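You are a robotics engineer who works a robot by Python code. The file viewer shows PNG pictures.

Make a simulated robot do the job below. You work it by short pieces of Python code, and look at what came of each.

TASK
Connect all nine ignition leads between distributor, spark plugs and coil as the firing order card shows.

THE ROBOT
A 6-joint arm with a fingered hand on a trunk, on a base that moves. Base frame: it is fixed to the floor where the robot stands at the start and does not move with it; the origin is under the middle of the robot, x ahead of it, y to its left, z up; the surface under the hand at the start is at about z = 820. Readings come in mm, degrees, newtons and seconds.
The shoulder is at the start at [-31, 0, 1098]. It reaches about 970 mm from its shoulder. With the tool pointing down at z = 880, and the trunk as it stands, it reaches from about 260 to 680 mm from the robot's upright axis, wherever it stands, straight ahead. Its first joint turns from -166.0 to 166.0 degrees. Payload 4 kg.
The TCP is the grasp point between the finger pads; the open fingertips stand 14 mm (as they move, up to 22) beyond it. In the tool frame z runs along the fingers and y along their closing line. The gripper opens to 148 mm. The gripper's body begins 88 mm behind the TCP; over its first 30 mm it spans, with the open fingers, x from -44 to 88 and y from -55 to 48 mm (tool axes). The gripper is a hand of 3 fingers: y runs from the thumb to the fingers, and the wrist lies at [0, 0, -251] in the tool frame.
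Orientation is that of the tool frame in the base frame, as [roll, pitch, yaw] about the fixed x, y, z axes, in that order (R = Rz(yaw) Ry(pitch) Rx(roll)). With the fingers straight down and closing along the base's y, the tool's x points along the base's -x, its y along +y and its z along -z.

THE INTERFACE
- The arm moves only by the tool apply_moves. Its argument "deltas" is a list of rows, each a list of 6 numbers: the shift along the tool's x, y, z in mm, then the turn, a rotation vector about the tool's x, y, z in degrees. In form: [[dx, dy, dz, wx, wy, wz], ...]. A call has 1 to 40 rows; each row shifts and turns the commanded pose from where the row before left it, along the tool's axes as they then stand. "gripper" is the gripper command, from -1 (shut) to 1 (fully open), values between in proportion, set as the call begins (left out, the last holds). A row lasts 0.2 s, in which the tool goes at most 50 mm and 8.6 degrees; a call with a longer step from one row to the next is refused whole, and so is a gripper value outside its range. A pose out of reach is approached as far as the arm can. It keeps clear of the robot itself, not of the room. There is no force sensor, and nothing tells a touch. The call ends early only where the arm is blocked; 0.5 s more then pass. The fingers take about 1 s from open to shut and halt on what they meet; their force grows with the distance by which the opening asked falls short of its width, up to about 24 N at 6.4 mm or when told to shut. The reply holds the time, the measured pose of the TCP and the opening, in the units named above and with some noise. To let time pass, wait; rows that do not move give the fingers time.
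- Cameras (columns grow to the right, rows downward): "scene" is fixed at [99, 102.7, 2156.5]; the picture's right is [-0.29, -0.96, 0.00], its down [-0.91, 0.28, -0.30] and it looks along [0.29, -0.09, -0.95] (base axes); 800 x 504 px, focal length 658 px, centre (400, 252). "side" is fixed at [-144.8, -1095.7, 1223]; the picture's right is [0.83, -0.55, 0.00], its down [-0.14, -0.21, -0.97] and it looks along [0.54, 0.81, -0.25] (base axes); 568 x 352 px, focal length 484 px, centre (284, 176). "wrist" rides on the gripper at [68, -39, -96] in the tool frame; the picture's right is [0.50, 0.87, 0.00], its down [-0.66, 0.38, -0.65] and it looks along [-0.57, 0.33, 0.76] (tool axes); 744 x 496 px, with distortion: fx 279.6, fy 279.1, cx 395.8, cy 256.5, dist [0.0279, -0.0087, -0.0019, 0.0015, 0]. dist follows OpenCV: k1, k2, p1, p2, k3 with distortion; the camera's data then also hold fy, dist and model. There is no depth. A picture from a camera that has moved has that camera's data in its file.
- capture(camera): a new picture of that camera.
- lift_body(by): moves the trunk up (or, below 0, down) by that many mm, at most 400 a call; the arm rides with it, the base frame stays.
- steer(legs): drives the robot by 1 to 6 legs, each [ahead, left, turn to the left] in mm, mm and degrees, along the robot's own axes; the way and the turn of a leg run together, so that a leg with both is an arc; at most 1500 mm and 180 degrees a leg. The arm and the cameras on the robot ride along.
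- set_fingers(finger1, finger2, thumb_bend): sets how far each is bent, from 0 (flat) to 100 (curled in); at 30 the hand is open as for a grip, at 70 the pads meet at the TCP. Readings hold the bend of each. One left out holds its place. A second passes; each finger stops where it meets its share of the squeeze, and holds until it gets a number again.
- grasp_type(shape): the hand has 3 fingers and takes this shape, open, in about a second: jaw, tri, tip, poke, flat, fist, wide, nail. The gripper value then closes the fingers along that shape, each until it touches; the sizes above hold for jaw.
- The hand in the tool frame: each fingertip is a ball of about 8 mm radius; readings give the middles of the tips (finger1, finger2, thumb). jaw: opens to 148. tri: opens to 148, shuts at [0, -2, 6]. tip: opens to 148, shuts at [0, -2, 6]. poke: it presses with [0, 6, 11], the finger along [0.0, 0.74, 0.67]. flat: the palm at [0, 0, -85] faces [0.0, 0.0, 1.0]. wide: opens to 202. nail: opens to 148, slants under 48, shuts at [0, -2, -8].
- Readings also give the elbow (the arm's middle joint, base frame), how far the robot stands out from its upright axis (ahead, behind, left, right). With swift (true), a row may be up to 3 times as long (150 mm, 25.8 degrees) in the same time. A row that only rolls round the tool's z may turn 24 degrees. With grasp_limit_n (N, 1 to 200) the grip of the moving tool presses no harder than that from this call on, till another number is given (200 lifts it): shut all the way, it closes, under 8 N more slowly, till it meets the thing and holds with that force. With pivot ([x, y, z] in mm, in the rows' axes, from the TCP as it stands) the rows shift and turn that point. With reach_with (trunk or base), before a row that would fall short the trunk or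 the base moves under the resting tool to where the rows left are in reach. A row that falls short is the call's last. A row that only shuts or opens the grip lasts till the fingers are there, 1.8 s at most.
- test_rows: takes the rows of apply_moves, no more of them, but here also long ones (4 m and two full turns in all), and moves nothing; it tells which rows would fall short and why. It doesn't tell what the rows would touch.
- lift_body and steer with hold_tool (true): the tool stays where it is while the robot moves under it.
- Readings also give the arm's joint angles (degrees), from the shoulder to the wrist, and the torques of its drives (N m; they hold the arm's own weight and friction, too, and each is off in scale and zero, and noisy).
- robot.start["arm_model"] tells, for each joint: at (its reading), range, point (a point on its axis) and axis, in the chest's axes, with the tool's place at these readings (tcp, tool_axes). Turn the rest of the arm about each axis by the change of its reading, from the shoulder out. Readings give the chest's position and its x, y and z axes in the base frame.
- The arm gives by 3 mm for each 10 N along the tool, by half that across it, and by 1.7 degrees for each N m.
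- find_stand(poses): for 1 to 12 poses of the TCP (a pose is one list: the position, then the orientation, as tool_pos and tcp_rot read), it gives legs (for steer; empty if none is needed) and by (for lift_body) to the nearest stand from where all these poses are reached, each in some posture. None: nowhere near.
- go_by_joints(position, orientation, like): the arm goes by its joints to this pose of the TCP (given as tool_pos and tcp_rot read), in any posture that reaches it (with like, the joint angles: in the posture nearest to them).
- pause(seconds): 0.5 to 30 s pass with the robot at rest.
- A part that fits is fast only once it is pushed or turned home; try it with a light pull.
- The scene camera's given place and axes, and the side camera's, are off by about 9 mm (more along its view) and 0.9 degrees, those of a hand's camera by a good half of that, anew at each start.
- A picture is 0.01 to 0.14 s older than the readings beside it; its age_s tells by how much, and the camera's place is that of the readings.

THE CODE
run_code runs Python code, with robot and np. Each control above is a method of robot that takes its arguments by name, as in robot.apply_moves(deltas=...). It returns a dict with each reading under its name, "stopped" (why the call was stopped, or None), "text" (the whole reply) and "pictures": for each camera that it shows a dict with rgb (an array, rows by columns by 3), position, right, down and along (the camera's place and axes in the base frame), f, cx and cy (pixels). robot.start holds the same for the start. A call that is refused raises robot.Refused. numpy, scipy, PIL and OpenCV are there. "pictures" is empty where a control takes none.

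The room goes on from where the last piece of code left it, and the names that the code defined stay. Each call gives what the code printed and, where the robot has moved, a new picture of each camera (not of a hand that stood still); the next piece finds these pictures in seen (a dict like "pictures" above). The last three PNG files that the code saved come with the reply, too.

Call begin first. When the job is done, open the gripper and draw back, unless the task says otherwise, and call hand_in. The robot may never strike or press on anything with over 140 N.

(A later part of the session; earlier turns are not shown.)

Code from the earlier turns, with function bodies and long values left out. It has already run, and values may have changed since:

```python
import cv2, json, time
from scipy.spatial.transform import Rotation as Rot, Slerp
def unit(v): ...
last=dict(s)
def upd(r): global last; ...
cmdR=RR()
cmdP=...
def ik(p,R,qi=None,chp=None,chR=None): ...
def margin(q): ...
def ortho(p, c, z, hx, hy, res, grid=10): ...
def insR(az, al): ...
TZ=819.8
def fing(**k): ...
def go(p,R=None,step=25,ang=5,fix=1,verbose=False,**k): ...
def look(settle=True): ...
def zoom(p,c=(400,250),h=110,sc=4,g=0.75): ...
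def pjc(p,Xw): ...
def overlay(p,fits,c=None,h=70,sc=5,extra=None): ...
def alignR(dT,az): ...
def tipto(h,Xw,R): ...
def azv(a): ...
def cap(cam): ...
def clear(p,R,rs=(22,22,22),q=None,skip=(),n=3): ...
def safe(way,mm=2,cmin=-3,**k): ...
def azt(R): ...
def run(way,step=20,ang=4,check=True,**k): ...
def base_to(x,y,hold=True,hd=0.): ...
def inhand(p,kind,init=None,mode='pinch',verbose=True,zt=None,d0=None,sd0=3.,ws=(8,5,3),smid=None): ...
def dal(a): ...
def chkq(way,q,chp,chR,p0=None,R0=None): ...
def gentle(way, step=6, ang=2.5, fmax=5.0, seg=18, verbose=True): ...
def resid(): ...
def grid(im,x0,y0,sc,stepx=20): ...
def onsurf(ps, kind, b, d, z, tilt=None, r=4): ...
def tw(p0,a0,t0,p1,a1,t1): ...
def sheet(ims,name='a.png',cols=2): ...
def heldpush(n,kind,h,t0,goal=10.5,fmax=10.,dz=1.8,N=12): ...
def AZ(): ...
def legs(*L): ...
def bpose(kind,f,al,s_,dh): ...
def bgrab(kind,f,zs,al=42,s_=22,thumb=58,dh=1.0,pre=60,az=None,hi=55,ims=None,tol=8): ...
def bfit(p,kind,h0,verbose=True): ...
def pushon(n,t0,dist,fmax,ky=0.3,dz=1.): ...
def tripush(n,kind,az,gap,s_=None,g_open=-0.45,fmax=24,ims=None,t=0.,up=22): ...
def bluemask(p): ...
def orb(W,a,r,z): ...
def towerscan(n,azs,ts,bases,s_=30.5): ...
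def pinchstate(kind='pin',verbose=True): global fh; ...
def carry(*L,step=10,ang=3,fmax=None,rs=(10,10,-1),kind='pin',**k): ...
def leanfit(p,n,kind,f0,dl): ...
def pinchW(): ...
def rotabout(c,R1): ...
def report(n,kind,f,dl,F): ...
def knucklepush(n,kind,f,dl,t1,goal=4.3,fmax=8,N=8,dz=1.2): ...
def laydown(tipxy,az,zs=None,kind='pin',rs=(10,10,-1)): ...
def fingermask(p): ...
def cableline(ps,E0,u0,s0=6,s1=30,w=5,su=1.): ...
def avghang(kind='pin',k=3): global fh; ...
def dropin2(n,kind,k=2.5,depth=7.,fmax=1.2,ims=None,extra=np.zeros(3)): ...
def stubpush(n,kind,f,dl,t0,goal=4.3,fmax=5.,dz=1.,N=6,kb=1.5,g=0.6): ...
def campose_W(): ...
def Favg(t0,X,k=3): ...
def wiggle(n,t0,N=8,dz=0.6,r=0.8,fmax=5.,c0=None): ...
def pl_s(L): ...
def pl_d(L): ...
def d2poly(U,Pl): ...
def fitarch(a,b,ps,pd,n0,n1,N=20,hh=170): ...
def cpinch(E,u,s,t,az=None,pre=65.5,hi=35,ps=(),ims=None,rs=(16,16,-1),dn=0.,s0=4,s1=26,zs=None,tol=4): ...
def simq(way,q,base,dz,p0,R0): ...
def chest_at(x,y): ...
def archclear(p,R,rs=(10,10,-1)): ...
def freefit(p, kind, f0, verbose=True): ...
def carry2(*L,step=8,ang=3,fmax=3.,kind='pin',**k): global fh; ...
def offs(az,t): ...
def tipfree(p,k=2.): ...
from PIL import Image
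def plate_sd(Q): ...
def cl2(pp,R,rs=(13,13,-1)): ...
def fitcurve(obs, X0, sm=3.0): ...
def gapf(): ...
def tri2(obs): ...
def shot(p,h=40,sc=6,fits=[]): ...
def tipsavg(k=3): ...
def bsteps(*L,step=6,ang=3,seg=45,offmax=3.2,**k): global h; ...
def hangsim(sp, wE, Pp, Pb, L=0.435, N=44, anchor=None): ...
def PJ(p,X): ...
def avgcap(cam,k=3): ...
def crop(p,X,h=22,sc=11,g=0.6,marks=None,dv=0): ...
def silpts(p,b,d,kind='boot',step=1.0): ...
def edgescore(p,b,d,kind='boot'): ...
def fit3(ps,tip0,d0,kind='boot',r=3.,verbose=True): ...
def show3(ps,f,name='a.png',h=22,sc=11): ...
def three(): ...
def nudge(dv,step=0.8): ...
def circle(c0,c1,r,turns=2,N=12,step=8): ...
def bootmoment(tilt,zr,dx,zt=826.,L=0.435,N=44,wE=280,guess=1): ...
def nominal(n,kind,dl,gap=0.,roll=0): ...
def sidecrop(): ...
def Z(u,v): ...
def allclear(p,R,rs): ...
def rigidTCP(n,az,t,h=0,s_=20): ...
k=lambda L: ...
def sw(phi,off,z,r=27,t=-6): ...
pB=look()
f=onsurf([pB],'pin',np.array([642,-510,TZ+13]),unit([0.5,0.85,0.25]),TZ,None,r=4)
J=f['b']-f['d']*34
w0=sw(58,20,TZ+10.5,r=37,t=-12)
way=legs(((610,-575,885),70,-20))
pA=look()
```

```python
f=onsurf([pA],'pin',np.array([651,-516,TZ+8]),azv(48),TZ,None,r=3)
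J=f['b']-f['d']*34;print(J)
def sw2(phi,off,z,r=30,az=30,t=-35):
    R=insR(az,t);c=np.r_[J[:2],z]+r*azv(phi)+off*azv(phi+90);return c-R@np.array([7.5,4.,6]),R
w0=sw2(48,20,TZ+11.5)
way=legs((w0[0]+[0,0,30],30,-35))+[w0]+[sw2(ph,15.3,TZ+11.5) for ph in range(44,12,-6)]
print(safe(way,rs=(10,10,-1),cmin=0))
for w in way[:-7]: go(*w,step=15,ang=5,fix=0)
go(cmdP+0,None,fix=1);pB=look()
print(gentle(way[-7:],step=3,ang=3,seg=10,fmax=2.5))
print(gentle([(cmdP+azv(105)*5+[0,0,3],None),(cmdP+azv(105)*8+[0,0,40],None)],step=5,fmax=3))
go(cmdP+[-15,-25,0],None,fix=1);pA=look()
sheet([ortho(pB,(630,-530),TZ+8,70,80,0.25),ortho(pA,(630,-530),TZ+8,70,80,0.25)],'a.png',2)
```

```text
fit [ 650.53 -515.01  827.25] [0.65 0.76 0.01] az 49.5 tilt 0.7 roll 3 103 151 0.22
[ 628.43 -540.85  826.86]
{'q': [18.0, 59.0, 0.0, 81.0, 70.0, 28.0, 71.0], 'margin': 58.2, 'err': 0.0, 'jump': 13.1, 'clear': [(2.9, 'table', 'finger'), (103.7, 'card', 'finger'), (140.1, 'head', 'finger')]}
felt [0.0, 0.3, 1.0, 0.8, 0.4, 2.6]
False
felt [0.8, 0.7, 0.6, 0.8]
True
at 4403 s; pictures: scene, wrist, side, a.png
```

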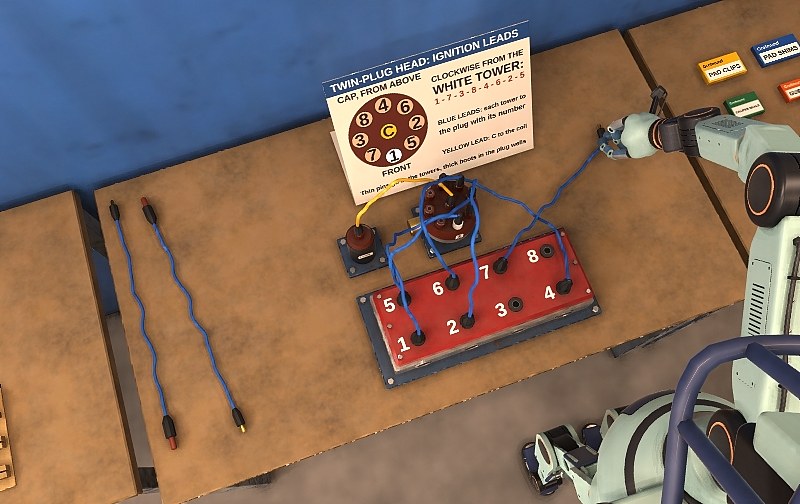

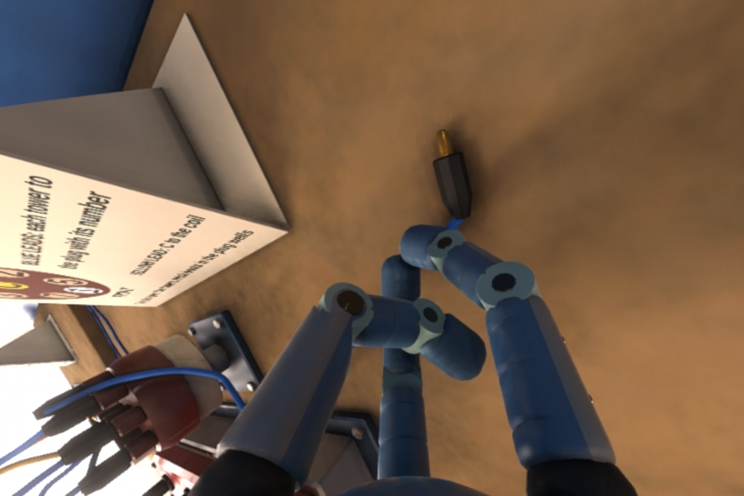

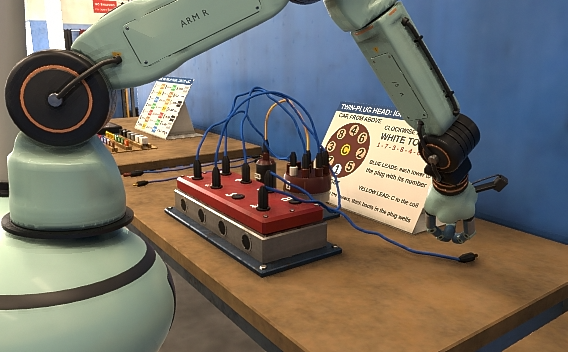

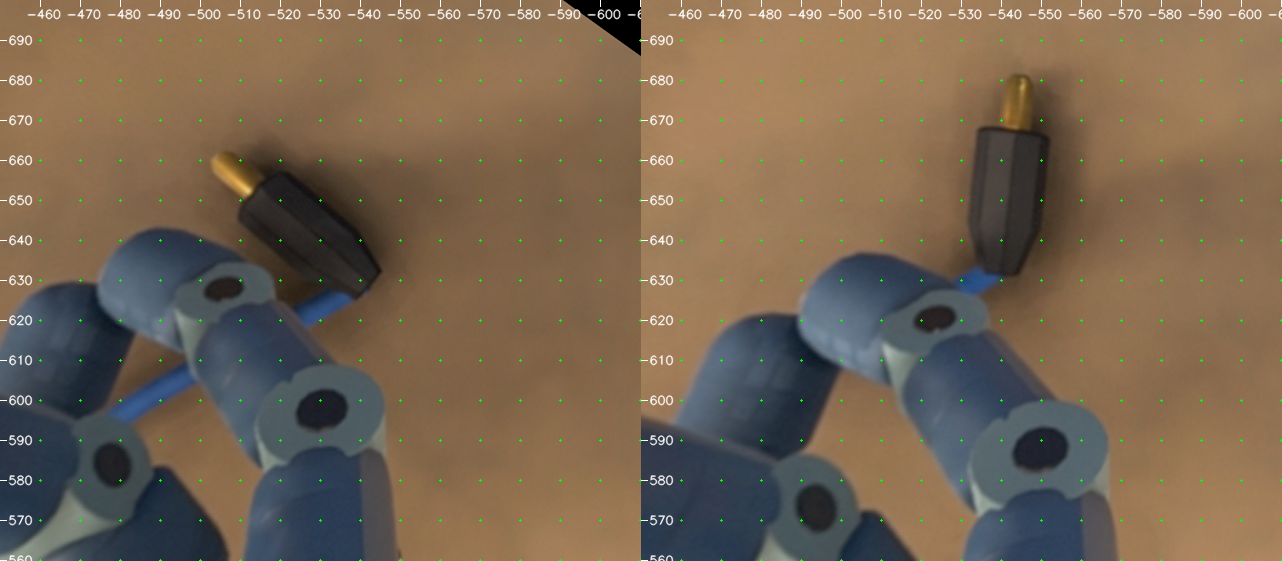

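```python
f7=onsurf([pA],'pin',np.array([668,-543,TZ+8]),azv(-5),TZ,None,r=3)
def L2(p0,a0,t0,*L):
    way=[]
    for p1,a1,t1 in L: way+=tw(p0,a0,t0,p1,a1,t1);p0,a0,t0=p1,a1,t1
    return way
def simq(segs,q=None,verbose=False):
    # segs: (base xy, [(p,az,t),...]); the base moves under the resting tool before each
    q=np.array(last['joint angles'] if q is None else q,float);p=cmdP.copy();az=AZ();t=azt(cmdR)[1];R=cmdR.copy();c0=np.array(last['chest position']);out=[]
    for (x,y),L in segs:
        c1,cR_=chest_at(x,y);m0=999;j0=0
        for f_ in np.linspace(0,1,13)[1:]:
            q2,e=ik(p,R,q,c0+(c1-c0)*f_,cR_);j0=max(j0,np.abs(q2-q).max());q=q2;m0=min(m0,margin(q)-(99 if e>1 else 0))
        way=L2(p,az,t,*L);c=chkq(way,q,c1,cR_,p0=p,R0=R);q=np.array(c['q']);p,az,t=L[-1];p=np.array(p,float);R=insR(az,t);c0=c1
        out.append((round(min(m0,c['margin']-(99 if c['err']>1 else 0))),round(max(j0,c['jump'])),c['q']))
    return out
pp,Rp=bpose('pin',f7,45,20,0.6);daz=azt(Rp)[0];print(pp,daz)
for bx,by in ((-25,-600),(-25,-700),(-25,-780),(-90,-650),(-90,-750),(-150,-680)):
    print(bx,by,simq([((-22,-403),[((540,-540,960),90,0),((540,-540,960),270,0)]),((bx,by),[((560,-540,950),330,-10),(pp+[0,0,55],daz,-45),(pp,daz,-45)]),((bx,by),[(pp+[-20,10,60],daz,-45),((520,-480,980),320,-15),((450,-440,1060),280,25),((430,-400,1100),265,44)])]))
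```

```text
fit [ 667.36 -542.99  826.82] [ 0.99 -0.1  -0.01] az -5.9 tilt -0.8 roll -7 148 158 0.16
[ 649.79 -541.17  838.51] 354.09581817005824
-25 -600 [(58, 20, [13.0, 42.0, 0.0, 84.0, 1.0, 51.0, -104.0]), (11, 54, [-9.0, 56.0, 0.0, 97.0, -153.0, 24.0, -15.0]), (11, 44, [-4.0, 18.0, 0.0, 113.0, 57.0, 54.0, -121.0])]
-25 -700 [(58, 20, [13.0, 42.0, 0.0, 84.0, 1.0, 51.0, -104.0]), (34, 41, [-19.0, 58.0, 0.0, 92.0, -130.0, 24.0, -30.0]), (34, 39, [-16.0, 20.0, 0.0, 110.0, 61.0, 47.0, -113.0])]
-25 -780 [(58, 20, [13.0, 42.0, 0.0, 84.0, 1.0, 51.0, -104.0]), (53, 34, [-27.0, 61.0, 0.0, 84.0, -111.0, 25.0, -44.0]), (43, 33, [-25.0, 24.0, 0.0, 104.0, 61.0, 41.0, -105.0])]
-90 -650 [(58, 20, [13.0, 42.0, 0.0, 84.0, 1.0, 51.0, -104.0]), (39, 53, [-13.0, 63.0, 0.0, 79.0, -125.0, 16.0, -42.0]), (39, 47, [-9.0, 27.0, 0.0, 98.0, 55.0, 54.0, -112.0])]
-90 -750 [(58, 20, [13.0, 42.0, 0.0, 84.0, 1.0, 51.0, -104.0]), (48, 35, [-22.0, 66.0, 0.0, 71.0, -97.0, 20.0, -63.0]), (47, 33, [-20.0, 30.0, 0.0, 93.0, 56.0, 48.0, -103.0])]
-150 -680 [(58, 20, [13.0, 42.0, 0.0, 84.0, 1.0, 51.0, -104.0]), (28, 29, [-14.0, 71.0, 0.0, 58.0, -78.0, 15.0, -89.0]), (40, 29, [-11.0, 36.0, 0.0, 82.0, 52.0, 57.0, -104.0])]
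at 4403 s; pictures: none, as the robot has not moved
```

```python
way=legs(((560,-540,970),80,-5),((540,-540,1000),120,22))
print(safe(way,rs=(10,10,-1)));run(way,check=False)
p=look();Image.fromarray(cv2.resize(p['rgb'],None,fx=1.6,fy=1.6,interpolation=cv2.INTER_CUBIC)).save('a.png')
print({k:v for k,v in last.items() if 'stand' in k or 'out' in k})
for X in ([-145,-1096,0],[-145,-1096,600],[-55,-740,0],[150,-1050,0],[-350,-1050,0]): print(X,pjc(p,np.array([X],float)))
```

```text
{'q': [6.0, 32.0, 0.0, 98.0, -30.0, 36.0, 77.0], 'margin': 48.8, 'err': 0.0, 'jump': 13.8, 'clear': [(55.2, 'table', 'finger'), (144.9, 'card', 'finger'), (174.4, 'head', 'finger')]}
{'stands out': [610.0, 260.0, 350.0, 260.0]}
[-145, -1096, 0] [[255.13 222.48]]
[-145, -1096, 600] [[261.44 343.58]]
[-55, -740, 0] [[187.08 155.82]]
[150, -1050, 0] [[296.97 179.53]]
[-350, -1050, 0] [[213.58 241.27]]
at 4411 s; pictures: scene, wrist, side, a.png
```

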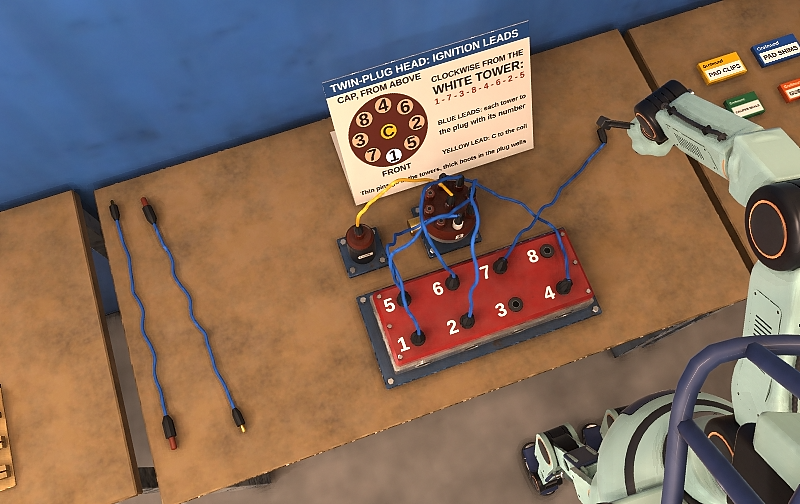

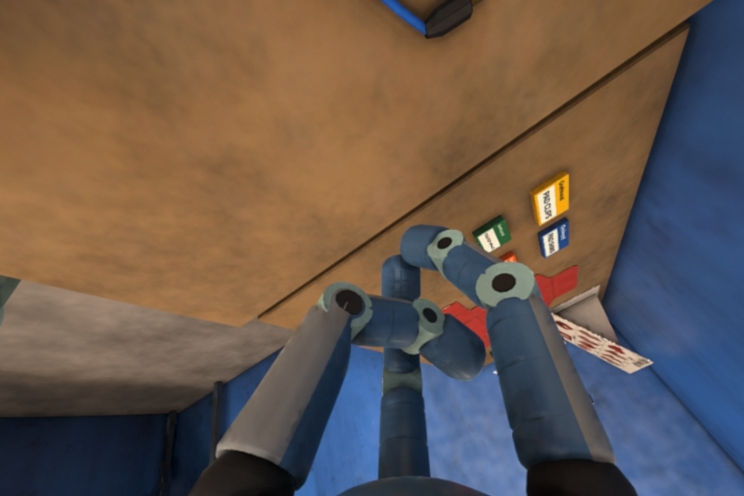

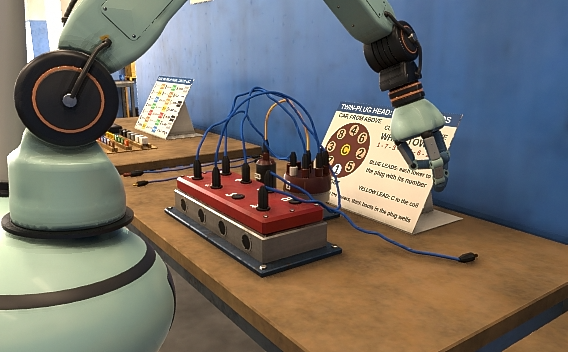

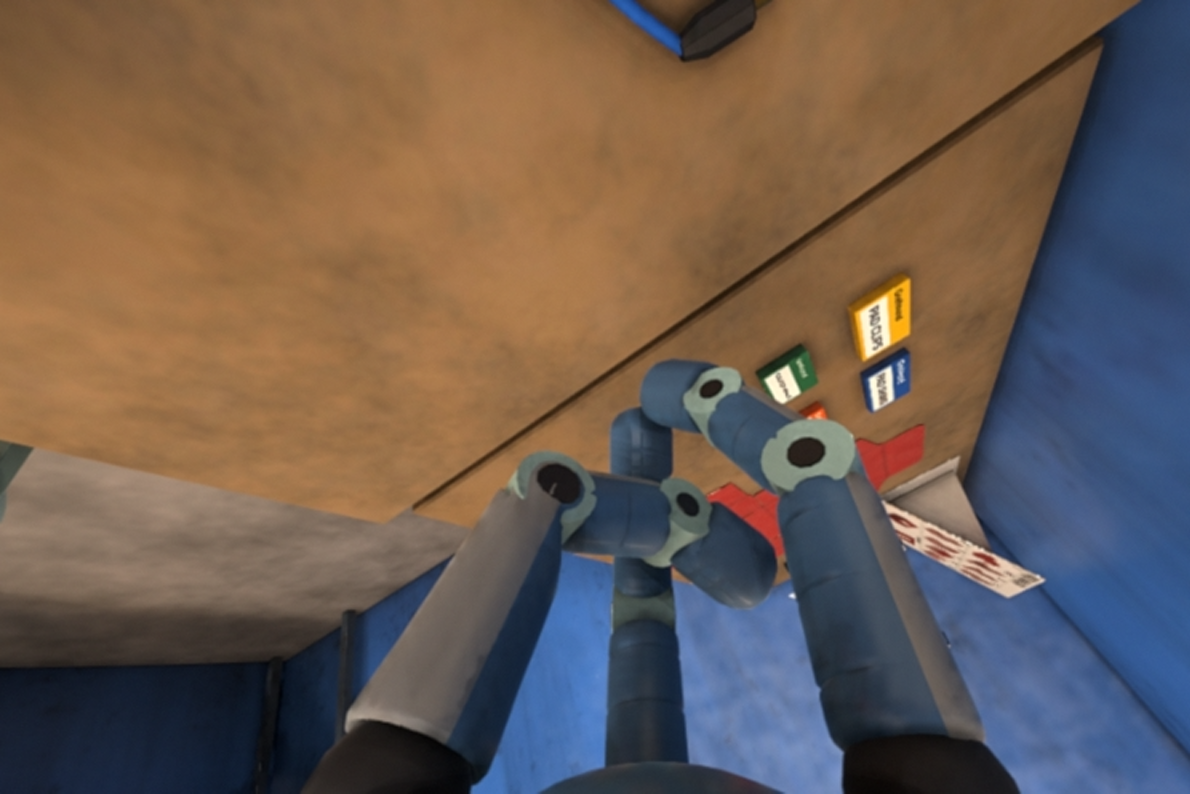

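```python
way=legs(((520,-560,1000),180,0),((520,-560,1000),270,0))
print(safe(way,rs=(10,10,-1)));run(way,step=30,ang=6,check=False)
fing(finger1=50,finger2=50);fing(thumb_bend=58);upd(robot.pause(seconds=0.5));fing(finger1=61,finger2=61,thumb_bend=58)
base_to(-85,-400);base_to(-85,-745)
print(last['joint angles'],cmdP)
way=legs(((570,-540,950),335,-12),(pp+[0,0,55],daz,-45))
print(safe(way,rs=(26,26,31)))
```

```text
{'q': [16.0, 37.0, 0.0, 86.0, 1.0, 53.0, -107.0], 'margin': 49.1, 'err': 0.0, 'jump': 11.8, 'clear': [(166.2, 'table', 'finger'), (183.2, 'head', 'cam'), (204.3, 'card', 'cam')]}
bend [54.0, 54.0, 100.0] tips [[32.9, 18.7, 6.5], [-33.4, 19.1, 6.2], [-0.6, 27.4, -41.7]]
bend [50.0, 50.0, 61.0] tips [[39.9, 21.7, 6.0], [-38.6, 22.1, 6.4], [0.3, -11.5, -2.4]]
bend [61.0, 61.0, 57.0] tips [[21.9, 11.7, 5.6], [-22.2, 13.0, 5.4], [-0.2, -32.2, 6.0]]
base [-85.7, -402.0, -0.2] None []
base [-83.0, -744.1, -0.0] None []
[-16.5, 46.7, 0.0, 66.9, -1.3, 62.6, -73.2] [ 521.49 -569.31  999.84]
{'q': [-22.0, 59.0, 0.0, 76.0, -92.0, 20.0, -69.0], 'margin': 44.6, 'err': 0.0, 'jump': 24.2, 'clear': [(52.3, 'table', 'finger'), (124.0, 'card', 'finger'), (174.1, 'head', 'finger')]}
at 4433 s; pictures: scene, wrist, side
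```

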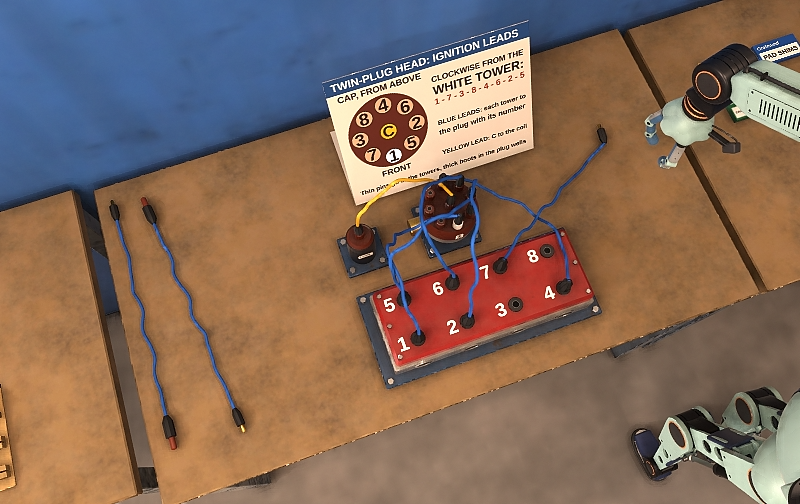

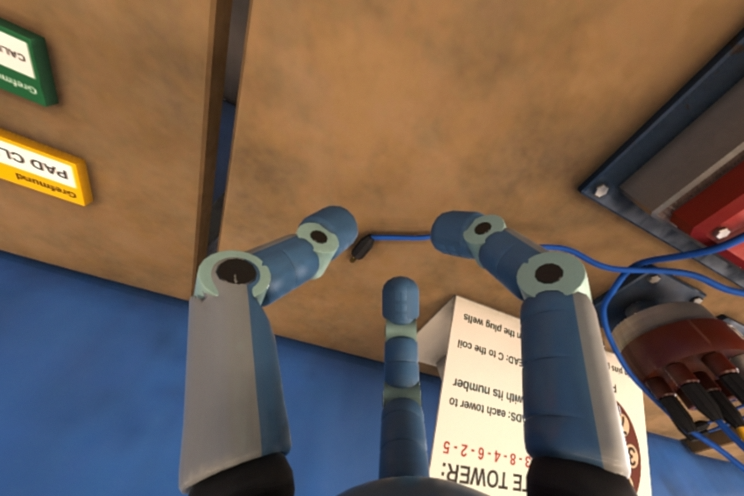

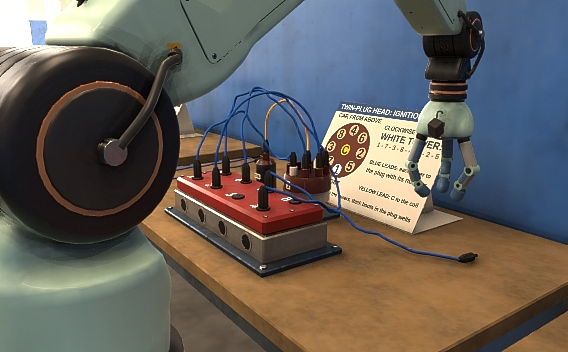

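```python
way=legs(((600,-545,925),340,-15));print(safe(way,rs=(26,26,31)));run(way,check=False);go(cmdP+0,None,fix=1);pA=look()
way=legs((pp+[0,0,38],daz,-45));print(safe(way,rs=(26,26,31)));run(way,step=12,ang=3,check=False);go(pp+[0,0,36],None,fix=1);pB=look()
fA=onsurf([pA],'pin',f7['b'],f7['d'],TZ,0,r=5);fB=onsurf([pB],'pin',f7['b'],f7['d'],TZ,0,r=5)
f7=onsurf([pA,pB],'pin',fB['b'],fB['d'],TZ,None,r=2)
sheet([overlay(pA,f7,h=55,sc=5),overlay(pB,f7,h=55,sc=5)],'a.png',2)
```

```text
{'q': [-20.0, 59.0, 0.0, 58.0, -14.0, 49.0, -132.0], 'margin': 39.9, 'err': 0.0, 'jump': 7.2, 'clear': [(88.0, 'table', 'finger'), (159.0, 'card', 'finger'), (186.7, 'head', 'finger')]}
{'q': [-22.0, 61.0, 0.0, 75.0, -95.0, 20.0, -66.0], 'margin': 45.5, 'err': 0.0, 'jump': 33.6, 'clear': [(35.3, 'table', 'finger'), (119.9, 'card', 'finger'), (168.5, 'head', 'wrist')]}
fit [ 667.55 -542.46  826.67] [ 1.   -0.09 -0.02] az -5.1 tilt -1.3 roll -9 105 111 0.17
fit [ 667.45 -542.95  827.43] [ 1.  -0.1  0. ] az -5.5 tilt 0.0 roll 16 85 137 0.20
fit [ 667.63 -542.55  826.78] [ 1.   -0.1  -0.01] az -5.6 tilt -0.4 roll -7 193 248 0.19
at 4444 s; pictures: scene, wrist, side, a.png
```

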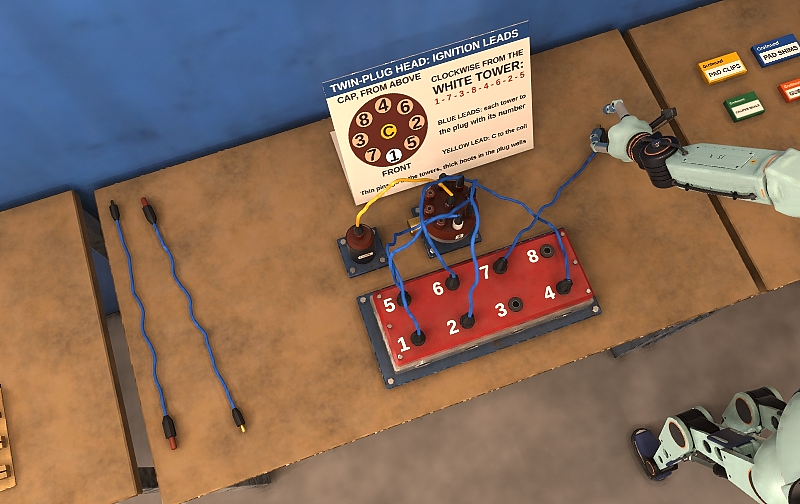

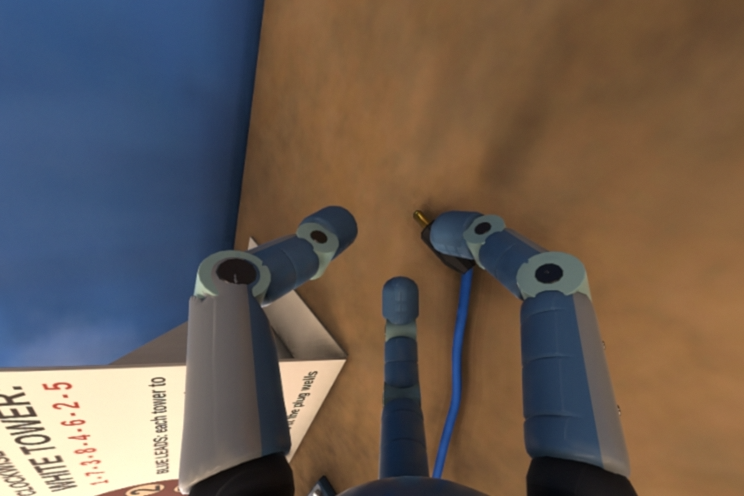

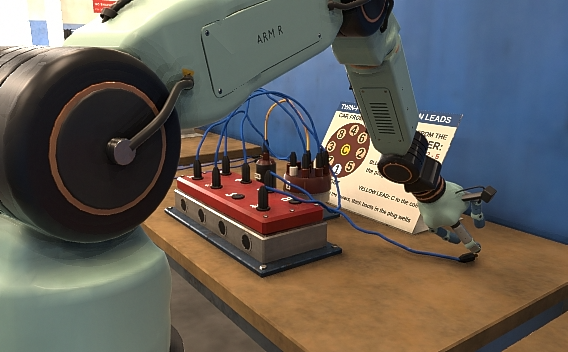

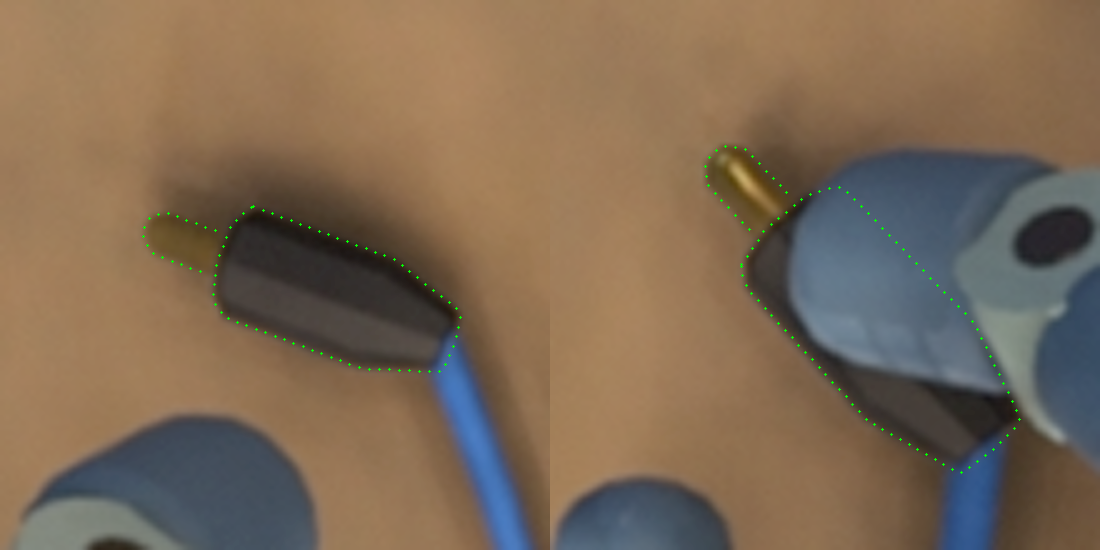

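```python
ims=[]
g=bgrab('pin',f7,TZ,al=44,s_=20,dh=1.6,pre=62,az=354.4,hi=30,ims=ims)
p=look(False);ims.append(overlay(p,g,c=(410,255),h=70,sc=4));sheet(ims,'a.png',2)
```

```text
bend [62.0, 62.0, 57.0] tips [[19.9, 11.4, 5.4], [-20.2, 10.8, 5.8], [-0.2, -32.2, 6.0]]
{'q': [-22.0, 65.0, 0.0, 74.0, -105.0, 21.0, -56.0], 'margin': 53.0, 'err': 0.0, 'jump': 5.2, 'clear': [(1.1, 'table', 'finger'), (112.3, 'card', 'finger'), (150.3, 'head', 'wrist')]}
fit [ 668.11 -542.96  827.06] [ 1.  -0.1 -0. ] az -5.5 tilt -0.2 roll 18 105 147 0.20
down True [0.54 0.02 1.04] left 0.0
bend [65.0, 65.0, 57.0] tips [[14.7, 8.9, 6.9], [-15.2, 7.8, 7.9], [-0.2, -32.2, 6.0]]
gap 29.9 height [ 8.6   8.7  38.79]
at 4454 s; pictures: scene, wrist, side, a.png
```

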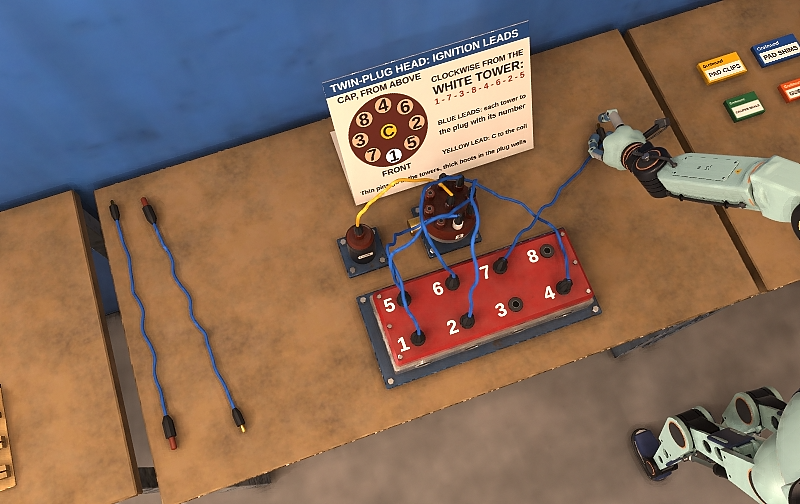

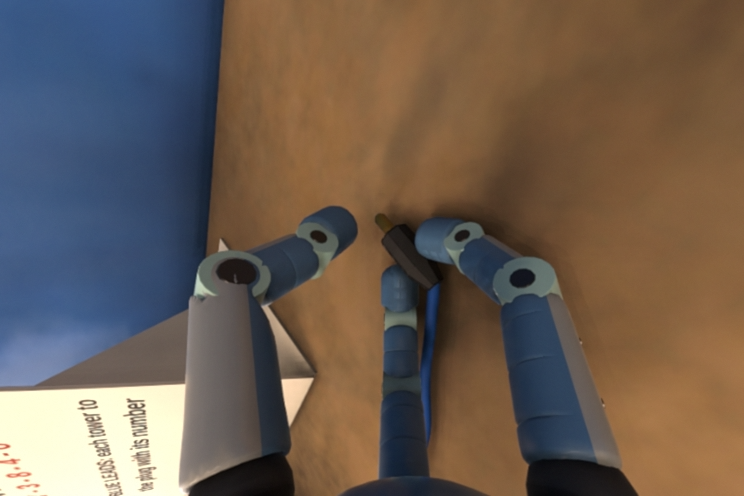

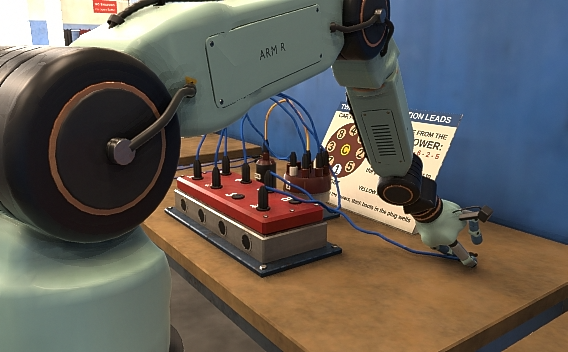

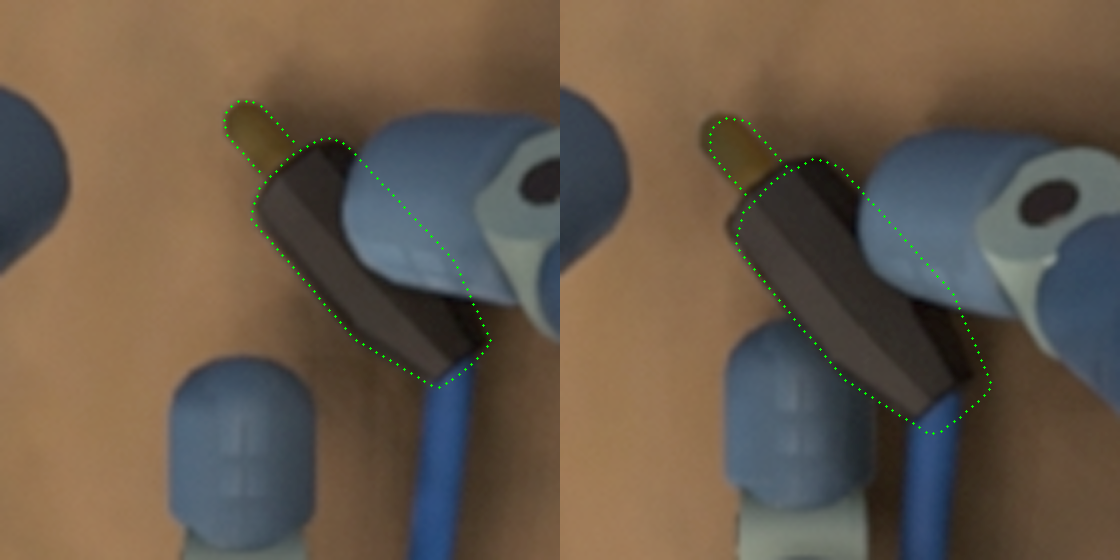

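```python
go(cmdP+[-2,3,8],None,step=2,fix=0);go(cmdP+[-6,9,10],None,step=3,fix=0)
p=look();h=inhand(p,'pin',mode='two',d0=dal(44),sd0=10,smid=20);i1=overlay(h['q'],h,c=(410,255),h=60,sc=5) if False else zoom(p,(410,255),60,5)
h=inhand(p,'pin',mode='two',init=h)
fing(finger1=70,finger2=70,thumb_bend=67.5);print(gapf())
p=look();h=inhand(p,'pin',mode='two',init=h)
sheet([i1,zoom(p,(410,255),60,5)],'a.png',2)
```

```text
in hand: tip [ -1.94 -11.71  35.04] al 39.9 yaw -2.9 s 19.9 off [ 0.8 -1.3 -1. ] n 106 155 rms 0.21 tipd [15.2, 13.7, 34.4] | W [ 675.8  -529.29  841.3 ] [ 1.   -0.04 -0.07]
in hand: tip [ -1.68 -11.91  34.68] al 40.3 yaw -2.6 s 19.8 off [ 0.7 -1.1 -0.9] n 105 155 rms 0.21 tipd [15.1, 13.7, 34.0] | W [ 675.65 -529.54  841.69] [ 1.   -0.05 -0.06]
bend [65.0, 65.0, 66.0] tips [[14.2, 5.7, 9.5], [-14.0, 5.9, 8.0], [0.5, -13.6, 5.8]]
28.240573648564578
in hand: tip [ -2.14 -15.37  36.33] al 40.6 yaw -2.6 s 20.5 off [ 0.6 -1.5 -1.2] n 81 153 rms 0.19 tipd [14.8, 13.7, 18.6] | W [ 679.27 -529.43  843.03] [ 1.   -0.05 -0.06]
at 4458 s; pictures: scene, wrist, side, a.png
```

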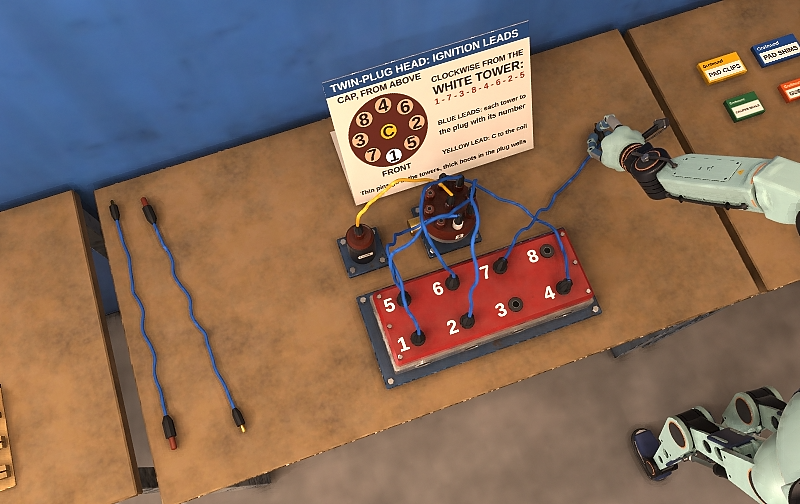

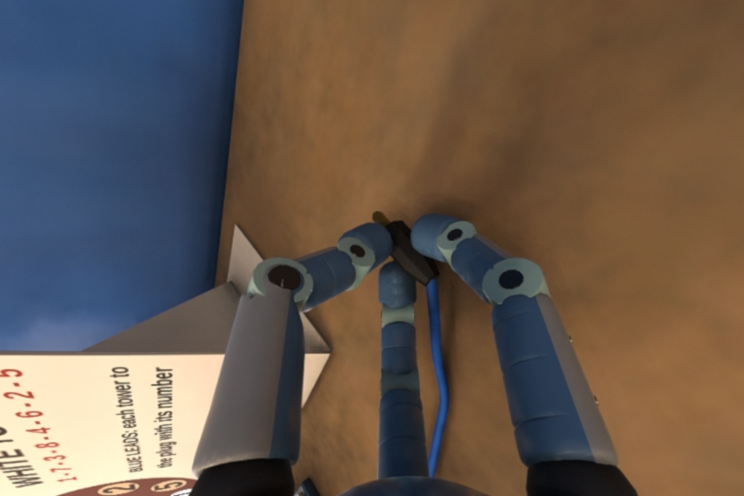

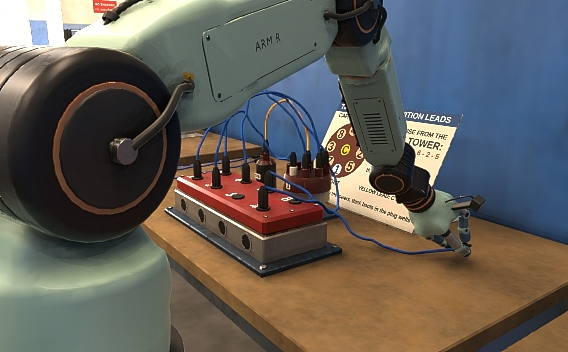

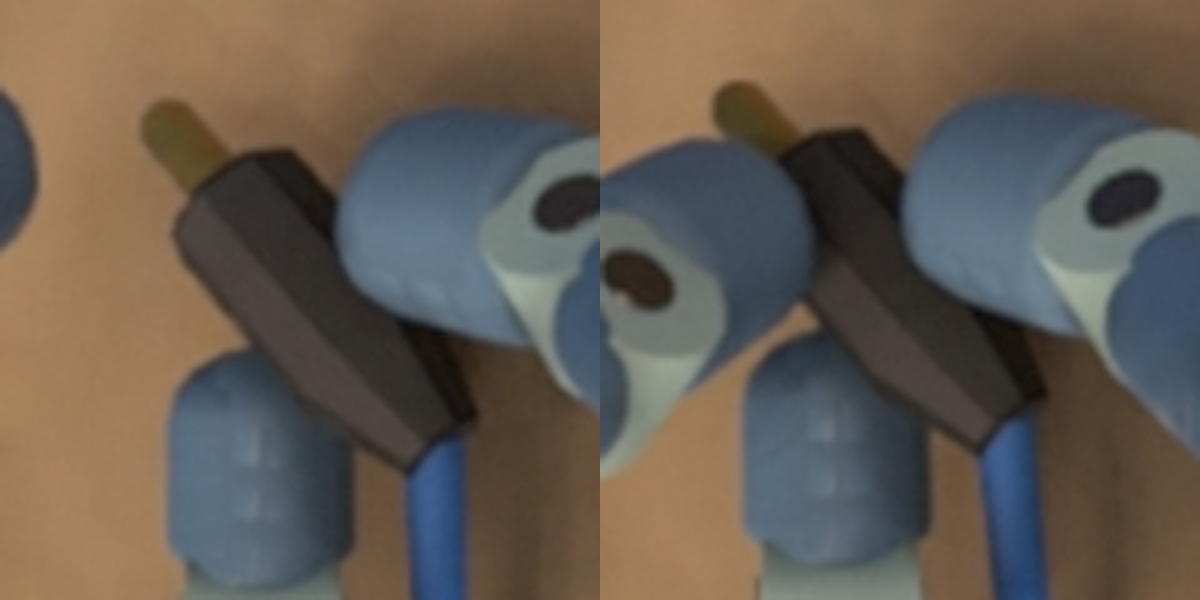

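```python
def ksteps(kind,*L,step=6,ang=3,seg=45,offmax=3.4,nmin=45,fmax=3.5,**k):
    global h
    way=legs(*L);print(safe(way,rs=(17,17,13),**k))
    for p1,R1 in way:
        p0,R0=cmdP.copy(),cmdR.copy();w=Rot.from_matrix(R1@R0.T).as_rotvec();N=max(1,int(np.ceil(max(np.linalg.norm(p1-p0)/seg,np.degrees(np.linalg.norm(w))/16))))
        for i in range(1,N+1):
            go(p0+(p1-p0)*i/N,Rot.from_rotvec(w*i/N).as_matrix()@R0,step=step,ang=ang,fix=0);p=look(False);h2=bfit(p,kind,h,verbose=False);r=resid()
            print(cmdP.round(0),'az %.0f t %.0f'%(AZ(),azt(cmdR)[1]),'al %.0f yaw %.0f s %.1f'%(h2['al'],h2['yaw'],h2['s']),h2['off'].round(1),'n',h2['n'],'gap %.1f res %.1f'%(gapf(),r))
            if h2['n']<nmin or np.linalg.norm(h2['off'])>offmax or r>fmax: print('stop');return False
            h=h2
    return True
def rview(name='a.png'):
    a=cap('scene');b=cap('side')
    A_=grid(cv2.resize(a['rgb'][130:330,420:660],None,fx=3,fy=3,interpolation=cv2.INTER_CUBIC),420,130,3)
    B_=grid(cv2.resize(b['rgb'][90:240,200:420],None,fx=4,fy=4,interpolation=cv2.INTER_CUBIC),200,90,4)
    Image.fromarray(np.hstack([A_,B_])).save(name);return a,b
ok=ksteps('pin',((600,-505,900),348,-36),((520,-475,980),320,-12),((455,-440,1060),282,24))
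a,b=rview()
```

```text
{'q': [-21.0, 39.0, 0.0, 76.0, 26.0, 61.0, -94.0], 'margin': 47.6, 'err': 0.0, 'jump': 15.2, 'clear': [(33.4, 'table', 'finger'), (113.8, 'card', 'finger'), (124.8, 'head', 'finger')]}
[ 622. -516.  880.] az 352 t -41 al 39 yaw -3 s 21.0 [ 1.  -1.9 -1.5] n 92 gap 28.2 res 0.5
[ 599. -505.  899.] az 348 t -36 al 39 yaw -3 s 21.1 [ 0.9 -1.9 -1.5] n 94 gap 28.2 res 0.2
[ 572. -496.  925.] az 339 t -28 al 40 yaw -3 s 21.0 [ 1.  -1.9 -1.6] n 97 gap 28.2 res 0.3
[ 547. -485.  954.] az 330 t -20 al 40 yaw -3 s 21.0 [ 1.  -1.9 -1.6] n 98 gap 28.2 res 0.4
[ 520. -475.  980.] az 320 t -12 al 40 yaw -2 s 20.9 [ 1.  -1.9 -1.5] n 99 gap 28.2 res 0.5
[ 504. -468. 1001.] az 311 t -3 al 40 yaw -3 s 21.0 [ 1.  -1.9 -1.6] n 97 gap 28.2 res 0.5
[ 487. -457. 1019.] az 301 t 6 al 40 yaw -2 s 20.3 [ 0.6 -1.4 -1.1] n 90 gap 28.2 res 0.4
[ 472. -447. 1040.] az 292 t 15 al 45 yaw -1 s 18.4 [-0.5 -0.9 -0.8] n 79 gap 28.2 res 0.2
[ 455. -440. 1060.] az 282 t 24 al 41 yaw -2 s 20.5 [ 0.6 -1.5 -1.3] n 92 gap 28.2 res 0.6
at 4472 s; pictures: scene, wrist, side, a.png
```

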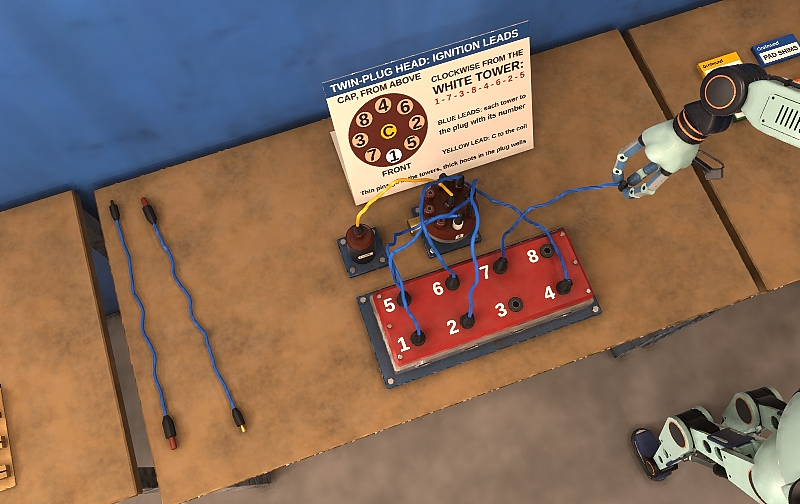

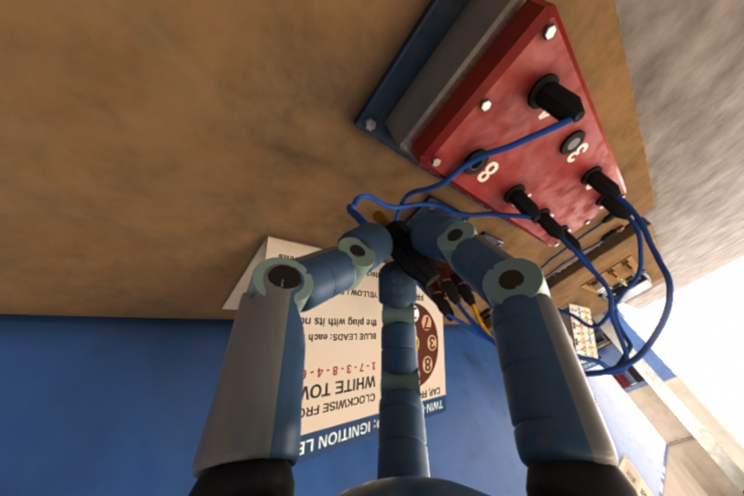

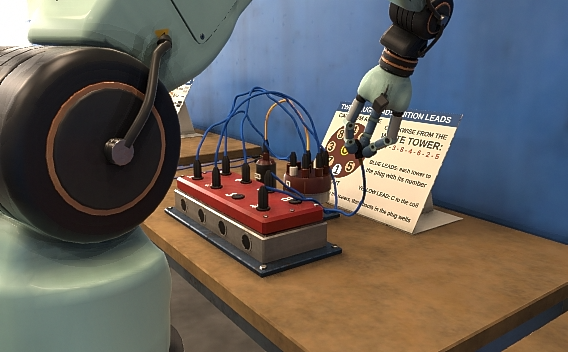

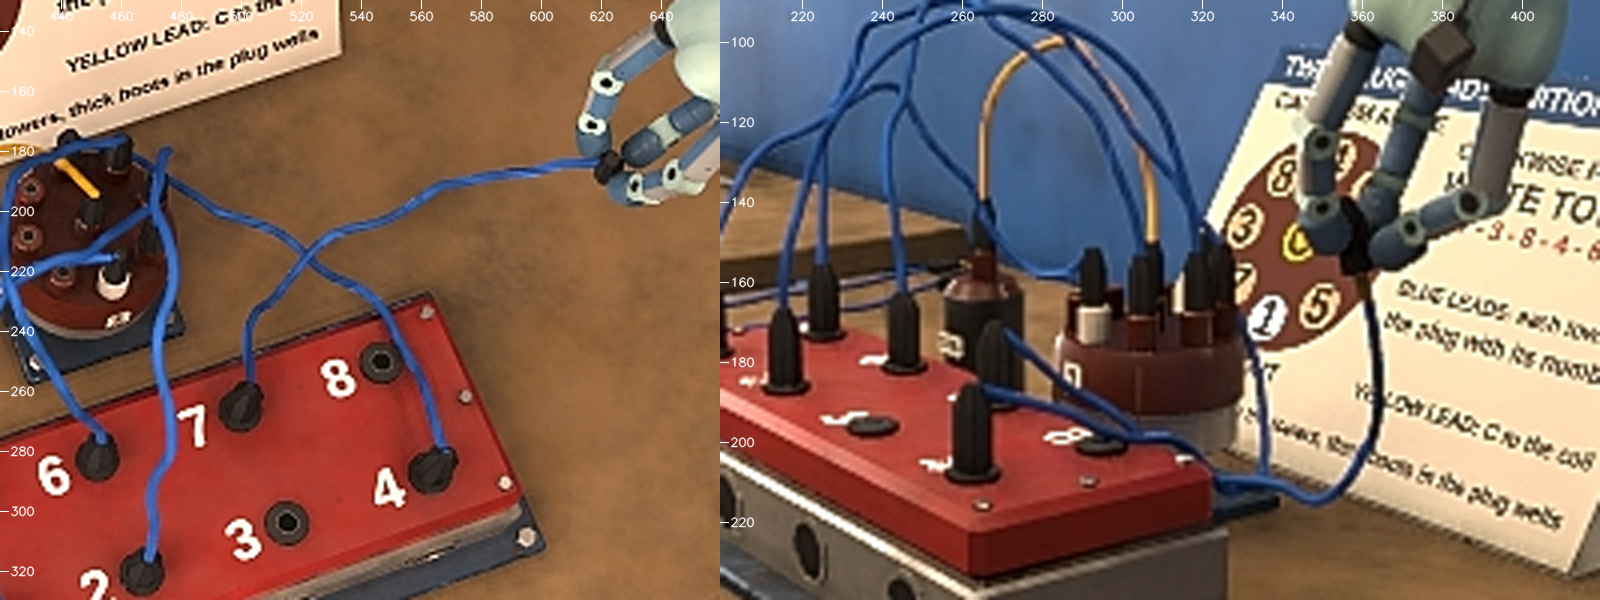

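```python
p=look();h=inhand(p,'pin',mode='two',init=h)
def pinpose(tip,az,h_=None):
    h_=h if h_ is None else h_;R=alignR(h_['d'],az);return tipto(h_,tip,R),R
al=h['al']
Lin=[((400,-300,1110),232,al),((415,-225,1070),215,al),((452,-165,1030),210,al),((480,-130,1000),210,al),((510,-114,988),210,al)]
for bx,by in ((-150,-100),(-200,-100),(-150,-200),(-200,-200),(-120,-30),(-200,0),(-230,-300)):
    print(bx,by,simq([((-83,-744),[((420,-390,1110),255,al)]),((bx,-500),[((420,-390,1110),255,al)]),((bx,by),Lin)]))
for P_,az,t in Lin: print(P_,allclear(np.array(P_,float),insR(az,t),(16,16,13.5)),clear(np.array(P_,float),insR(az,t),(16,16,13.5),None,(),2))
```

```text
in hand: tip [ -1.85 -15.31  36.39] al 40.6 yaw -2.4 s 20.5 off [ 0.5 -1.5 -1.2] n 96 154 rms 0.14 tipd [14.7, 13.8, 18.6] | W [ 456.85 -438.99 1020.37] [ 0.1  -0.27 -0.96]
-150 -100 [(48, 10, [-24.0, 25.0, 0.0, 99.0, 53.0, 38.0, -91.0]), (47, 3, [5.0, 28.0, 0.0, 93.0, 49.0, 58.0, -108.0]), (15, 23, [10.0, 39.0, 0.0, 97.0, 76.0, 26.0, -106.0])]
-200 -100 [(48, 10, [-24.0, 25.0, 0.0, 99.0, 53.0, 38.0, -91.0]), (48, 3, [4.0, 35.0, 0.0, 80.0, 47.0, 62.0, -103.0]), (-90, 25, [9.0, 44.0, 0.0, 85.0, 64.0, 28.0, -92.0])]
-150 -200 [(48, 10, [-24.0, 25.0, 0.0, 99.0, 53.0, 38.0, -91.0]), (47, 3, [5.0, 28.0, 0.0, 93.0, 49.0, 58.0, -108.0]), (30, 13, [-1.0, 38.0, 0.0, 99.0, 82.0, 19.0, -105.0])]
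-200 -200 [(48, 10, [-24.0, 25.0, 0.0, 99.0, 53.0, 38.0, -91.0]), (48, 3, [4.0, 35.0, 0.0, 80.0, 47.0, 62.0, -103.0]), (25, 18, [-1.0, 43.0, 0.0, 87.0, 65.0, 20.0, -86.0])]
-120 -30 [(48, 10, [-24.0, 25.0, 0.0, 99.0, 53.0, 38.0, -91.0]), (44, 3, [5.0, 24.0, 0.0, 99.0, 50.0, 57.0, -111.0]), (-96, 35, [18.0, 37.0, 0.0, 100.0, 75.0, 31.0, -113.0])]
-200 0 [(48, 10, [-24.0, 25.0, 0.0, 99.0, 53.0, 38.0, -91.0]), (48, 3, [4.0, 35.0, 0.0, 80.0, 47.0, 62.0, -103.0]), (-96, 30, [43.0, 74.0, 0.0, 5.0, 41.0, 108.0, -101.0])]
-230 -300 [(48, 10, [-24.0, 25.0, 0.0, 99.0, 53.0, 38.0, -91.0]), (49, 4, [4.0, 40.0, 0.0, 71.0, 45.0, 65.0, -99.0]), (33, 14, [-10.0, 49.0, 0.0, 76.0, 44.0, 18.0, -59.0])]
(400, -300, 1110) {'2': '147f1', '6': '209f1', '5': '160f1', 'Y': '232f2', '1': '208f1', '4': '131th'} [(123.2, 'plug w4', 'finger'), (148.6, 'plug w7', 'finger')]
(415, -225, 1070) {'2': '70f1', '6': '120f1', '5': '88f1', 'Y': '161f2', '1': '130f1', '4': '101th'} [(75.4, 'plug w7', 'finger'), (91.9, 'plug w4', 'finger')]
(452, -165, 1030) {'2': '25cam', '6': '53f1', '5': '31f2', 'Y': '89f2', '1': '55f2', '4': '123th'} [(36.0, 'plug w7', 'finger'), (46.9, 'plug T1', 'finger')]
(480, -130, 1000) {'2': '-11cam', '6': '36f1', '5': '1f2', 'Y': '46f2', '1': '6f2', '4': '91f2'} [(-0.9, 'plug T1', 'finger'), (22.0, 'plug T5', 'finger')]
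(510, -114, 988) {'2': '10palm', '6': '4cam', '5': '-9f2', 'Y': '16f2', '1': '0th', '4': '59f2'} [(4.9, 'plug T1', 'finger'), (10.5, 'plug TC', 'finger')]
at 4473 s; pictures: scene, wrist, side
```

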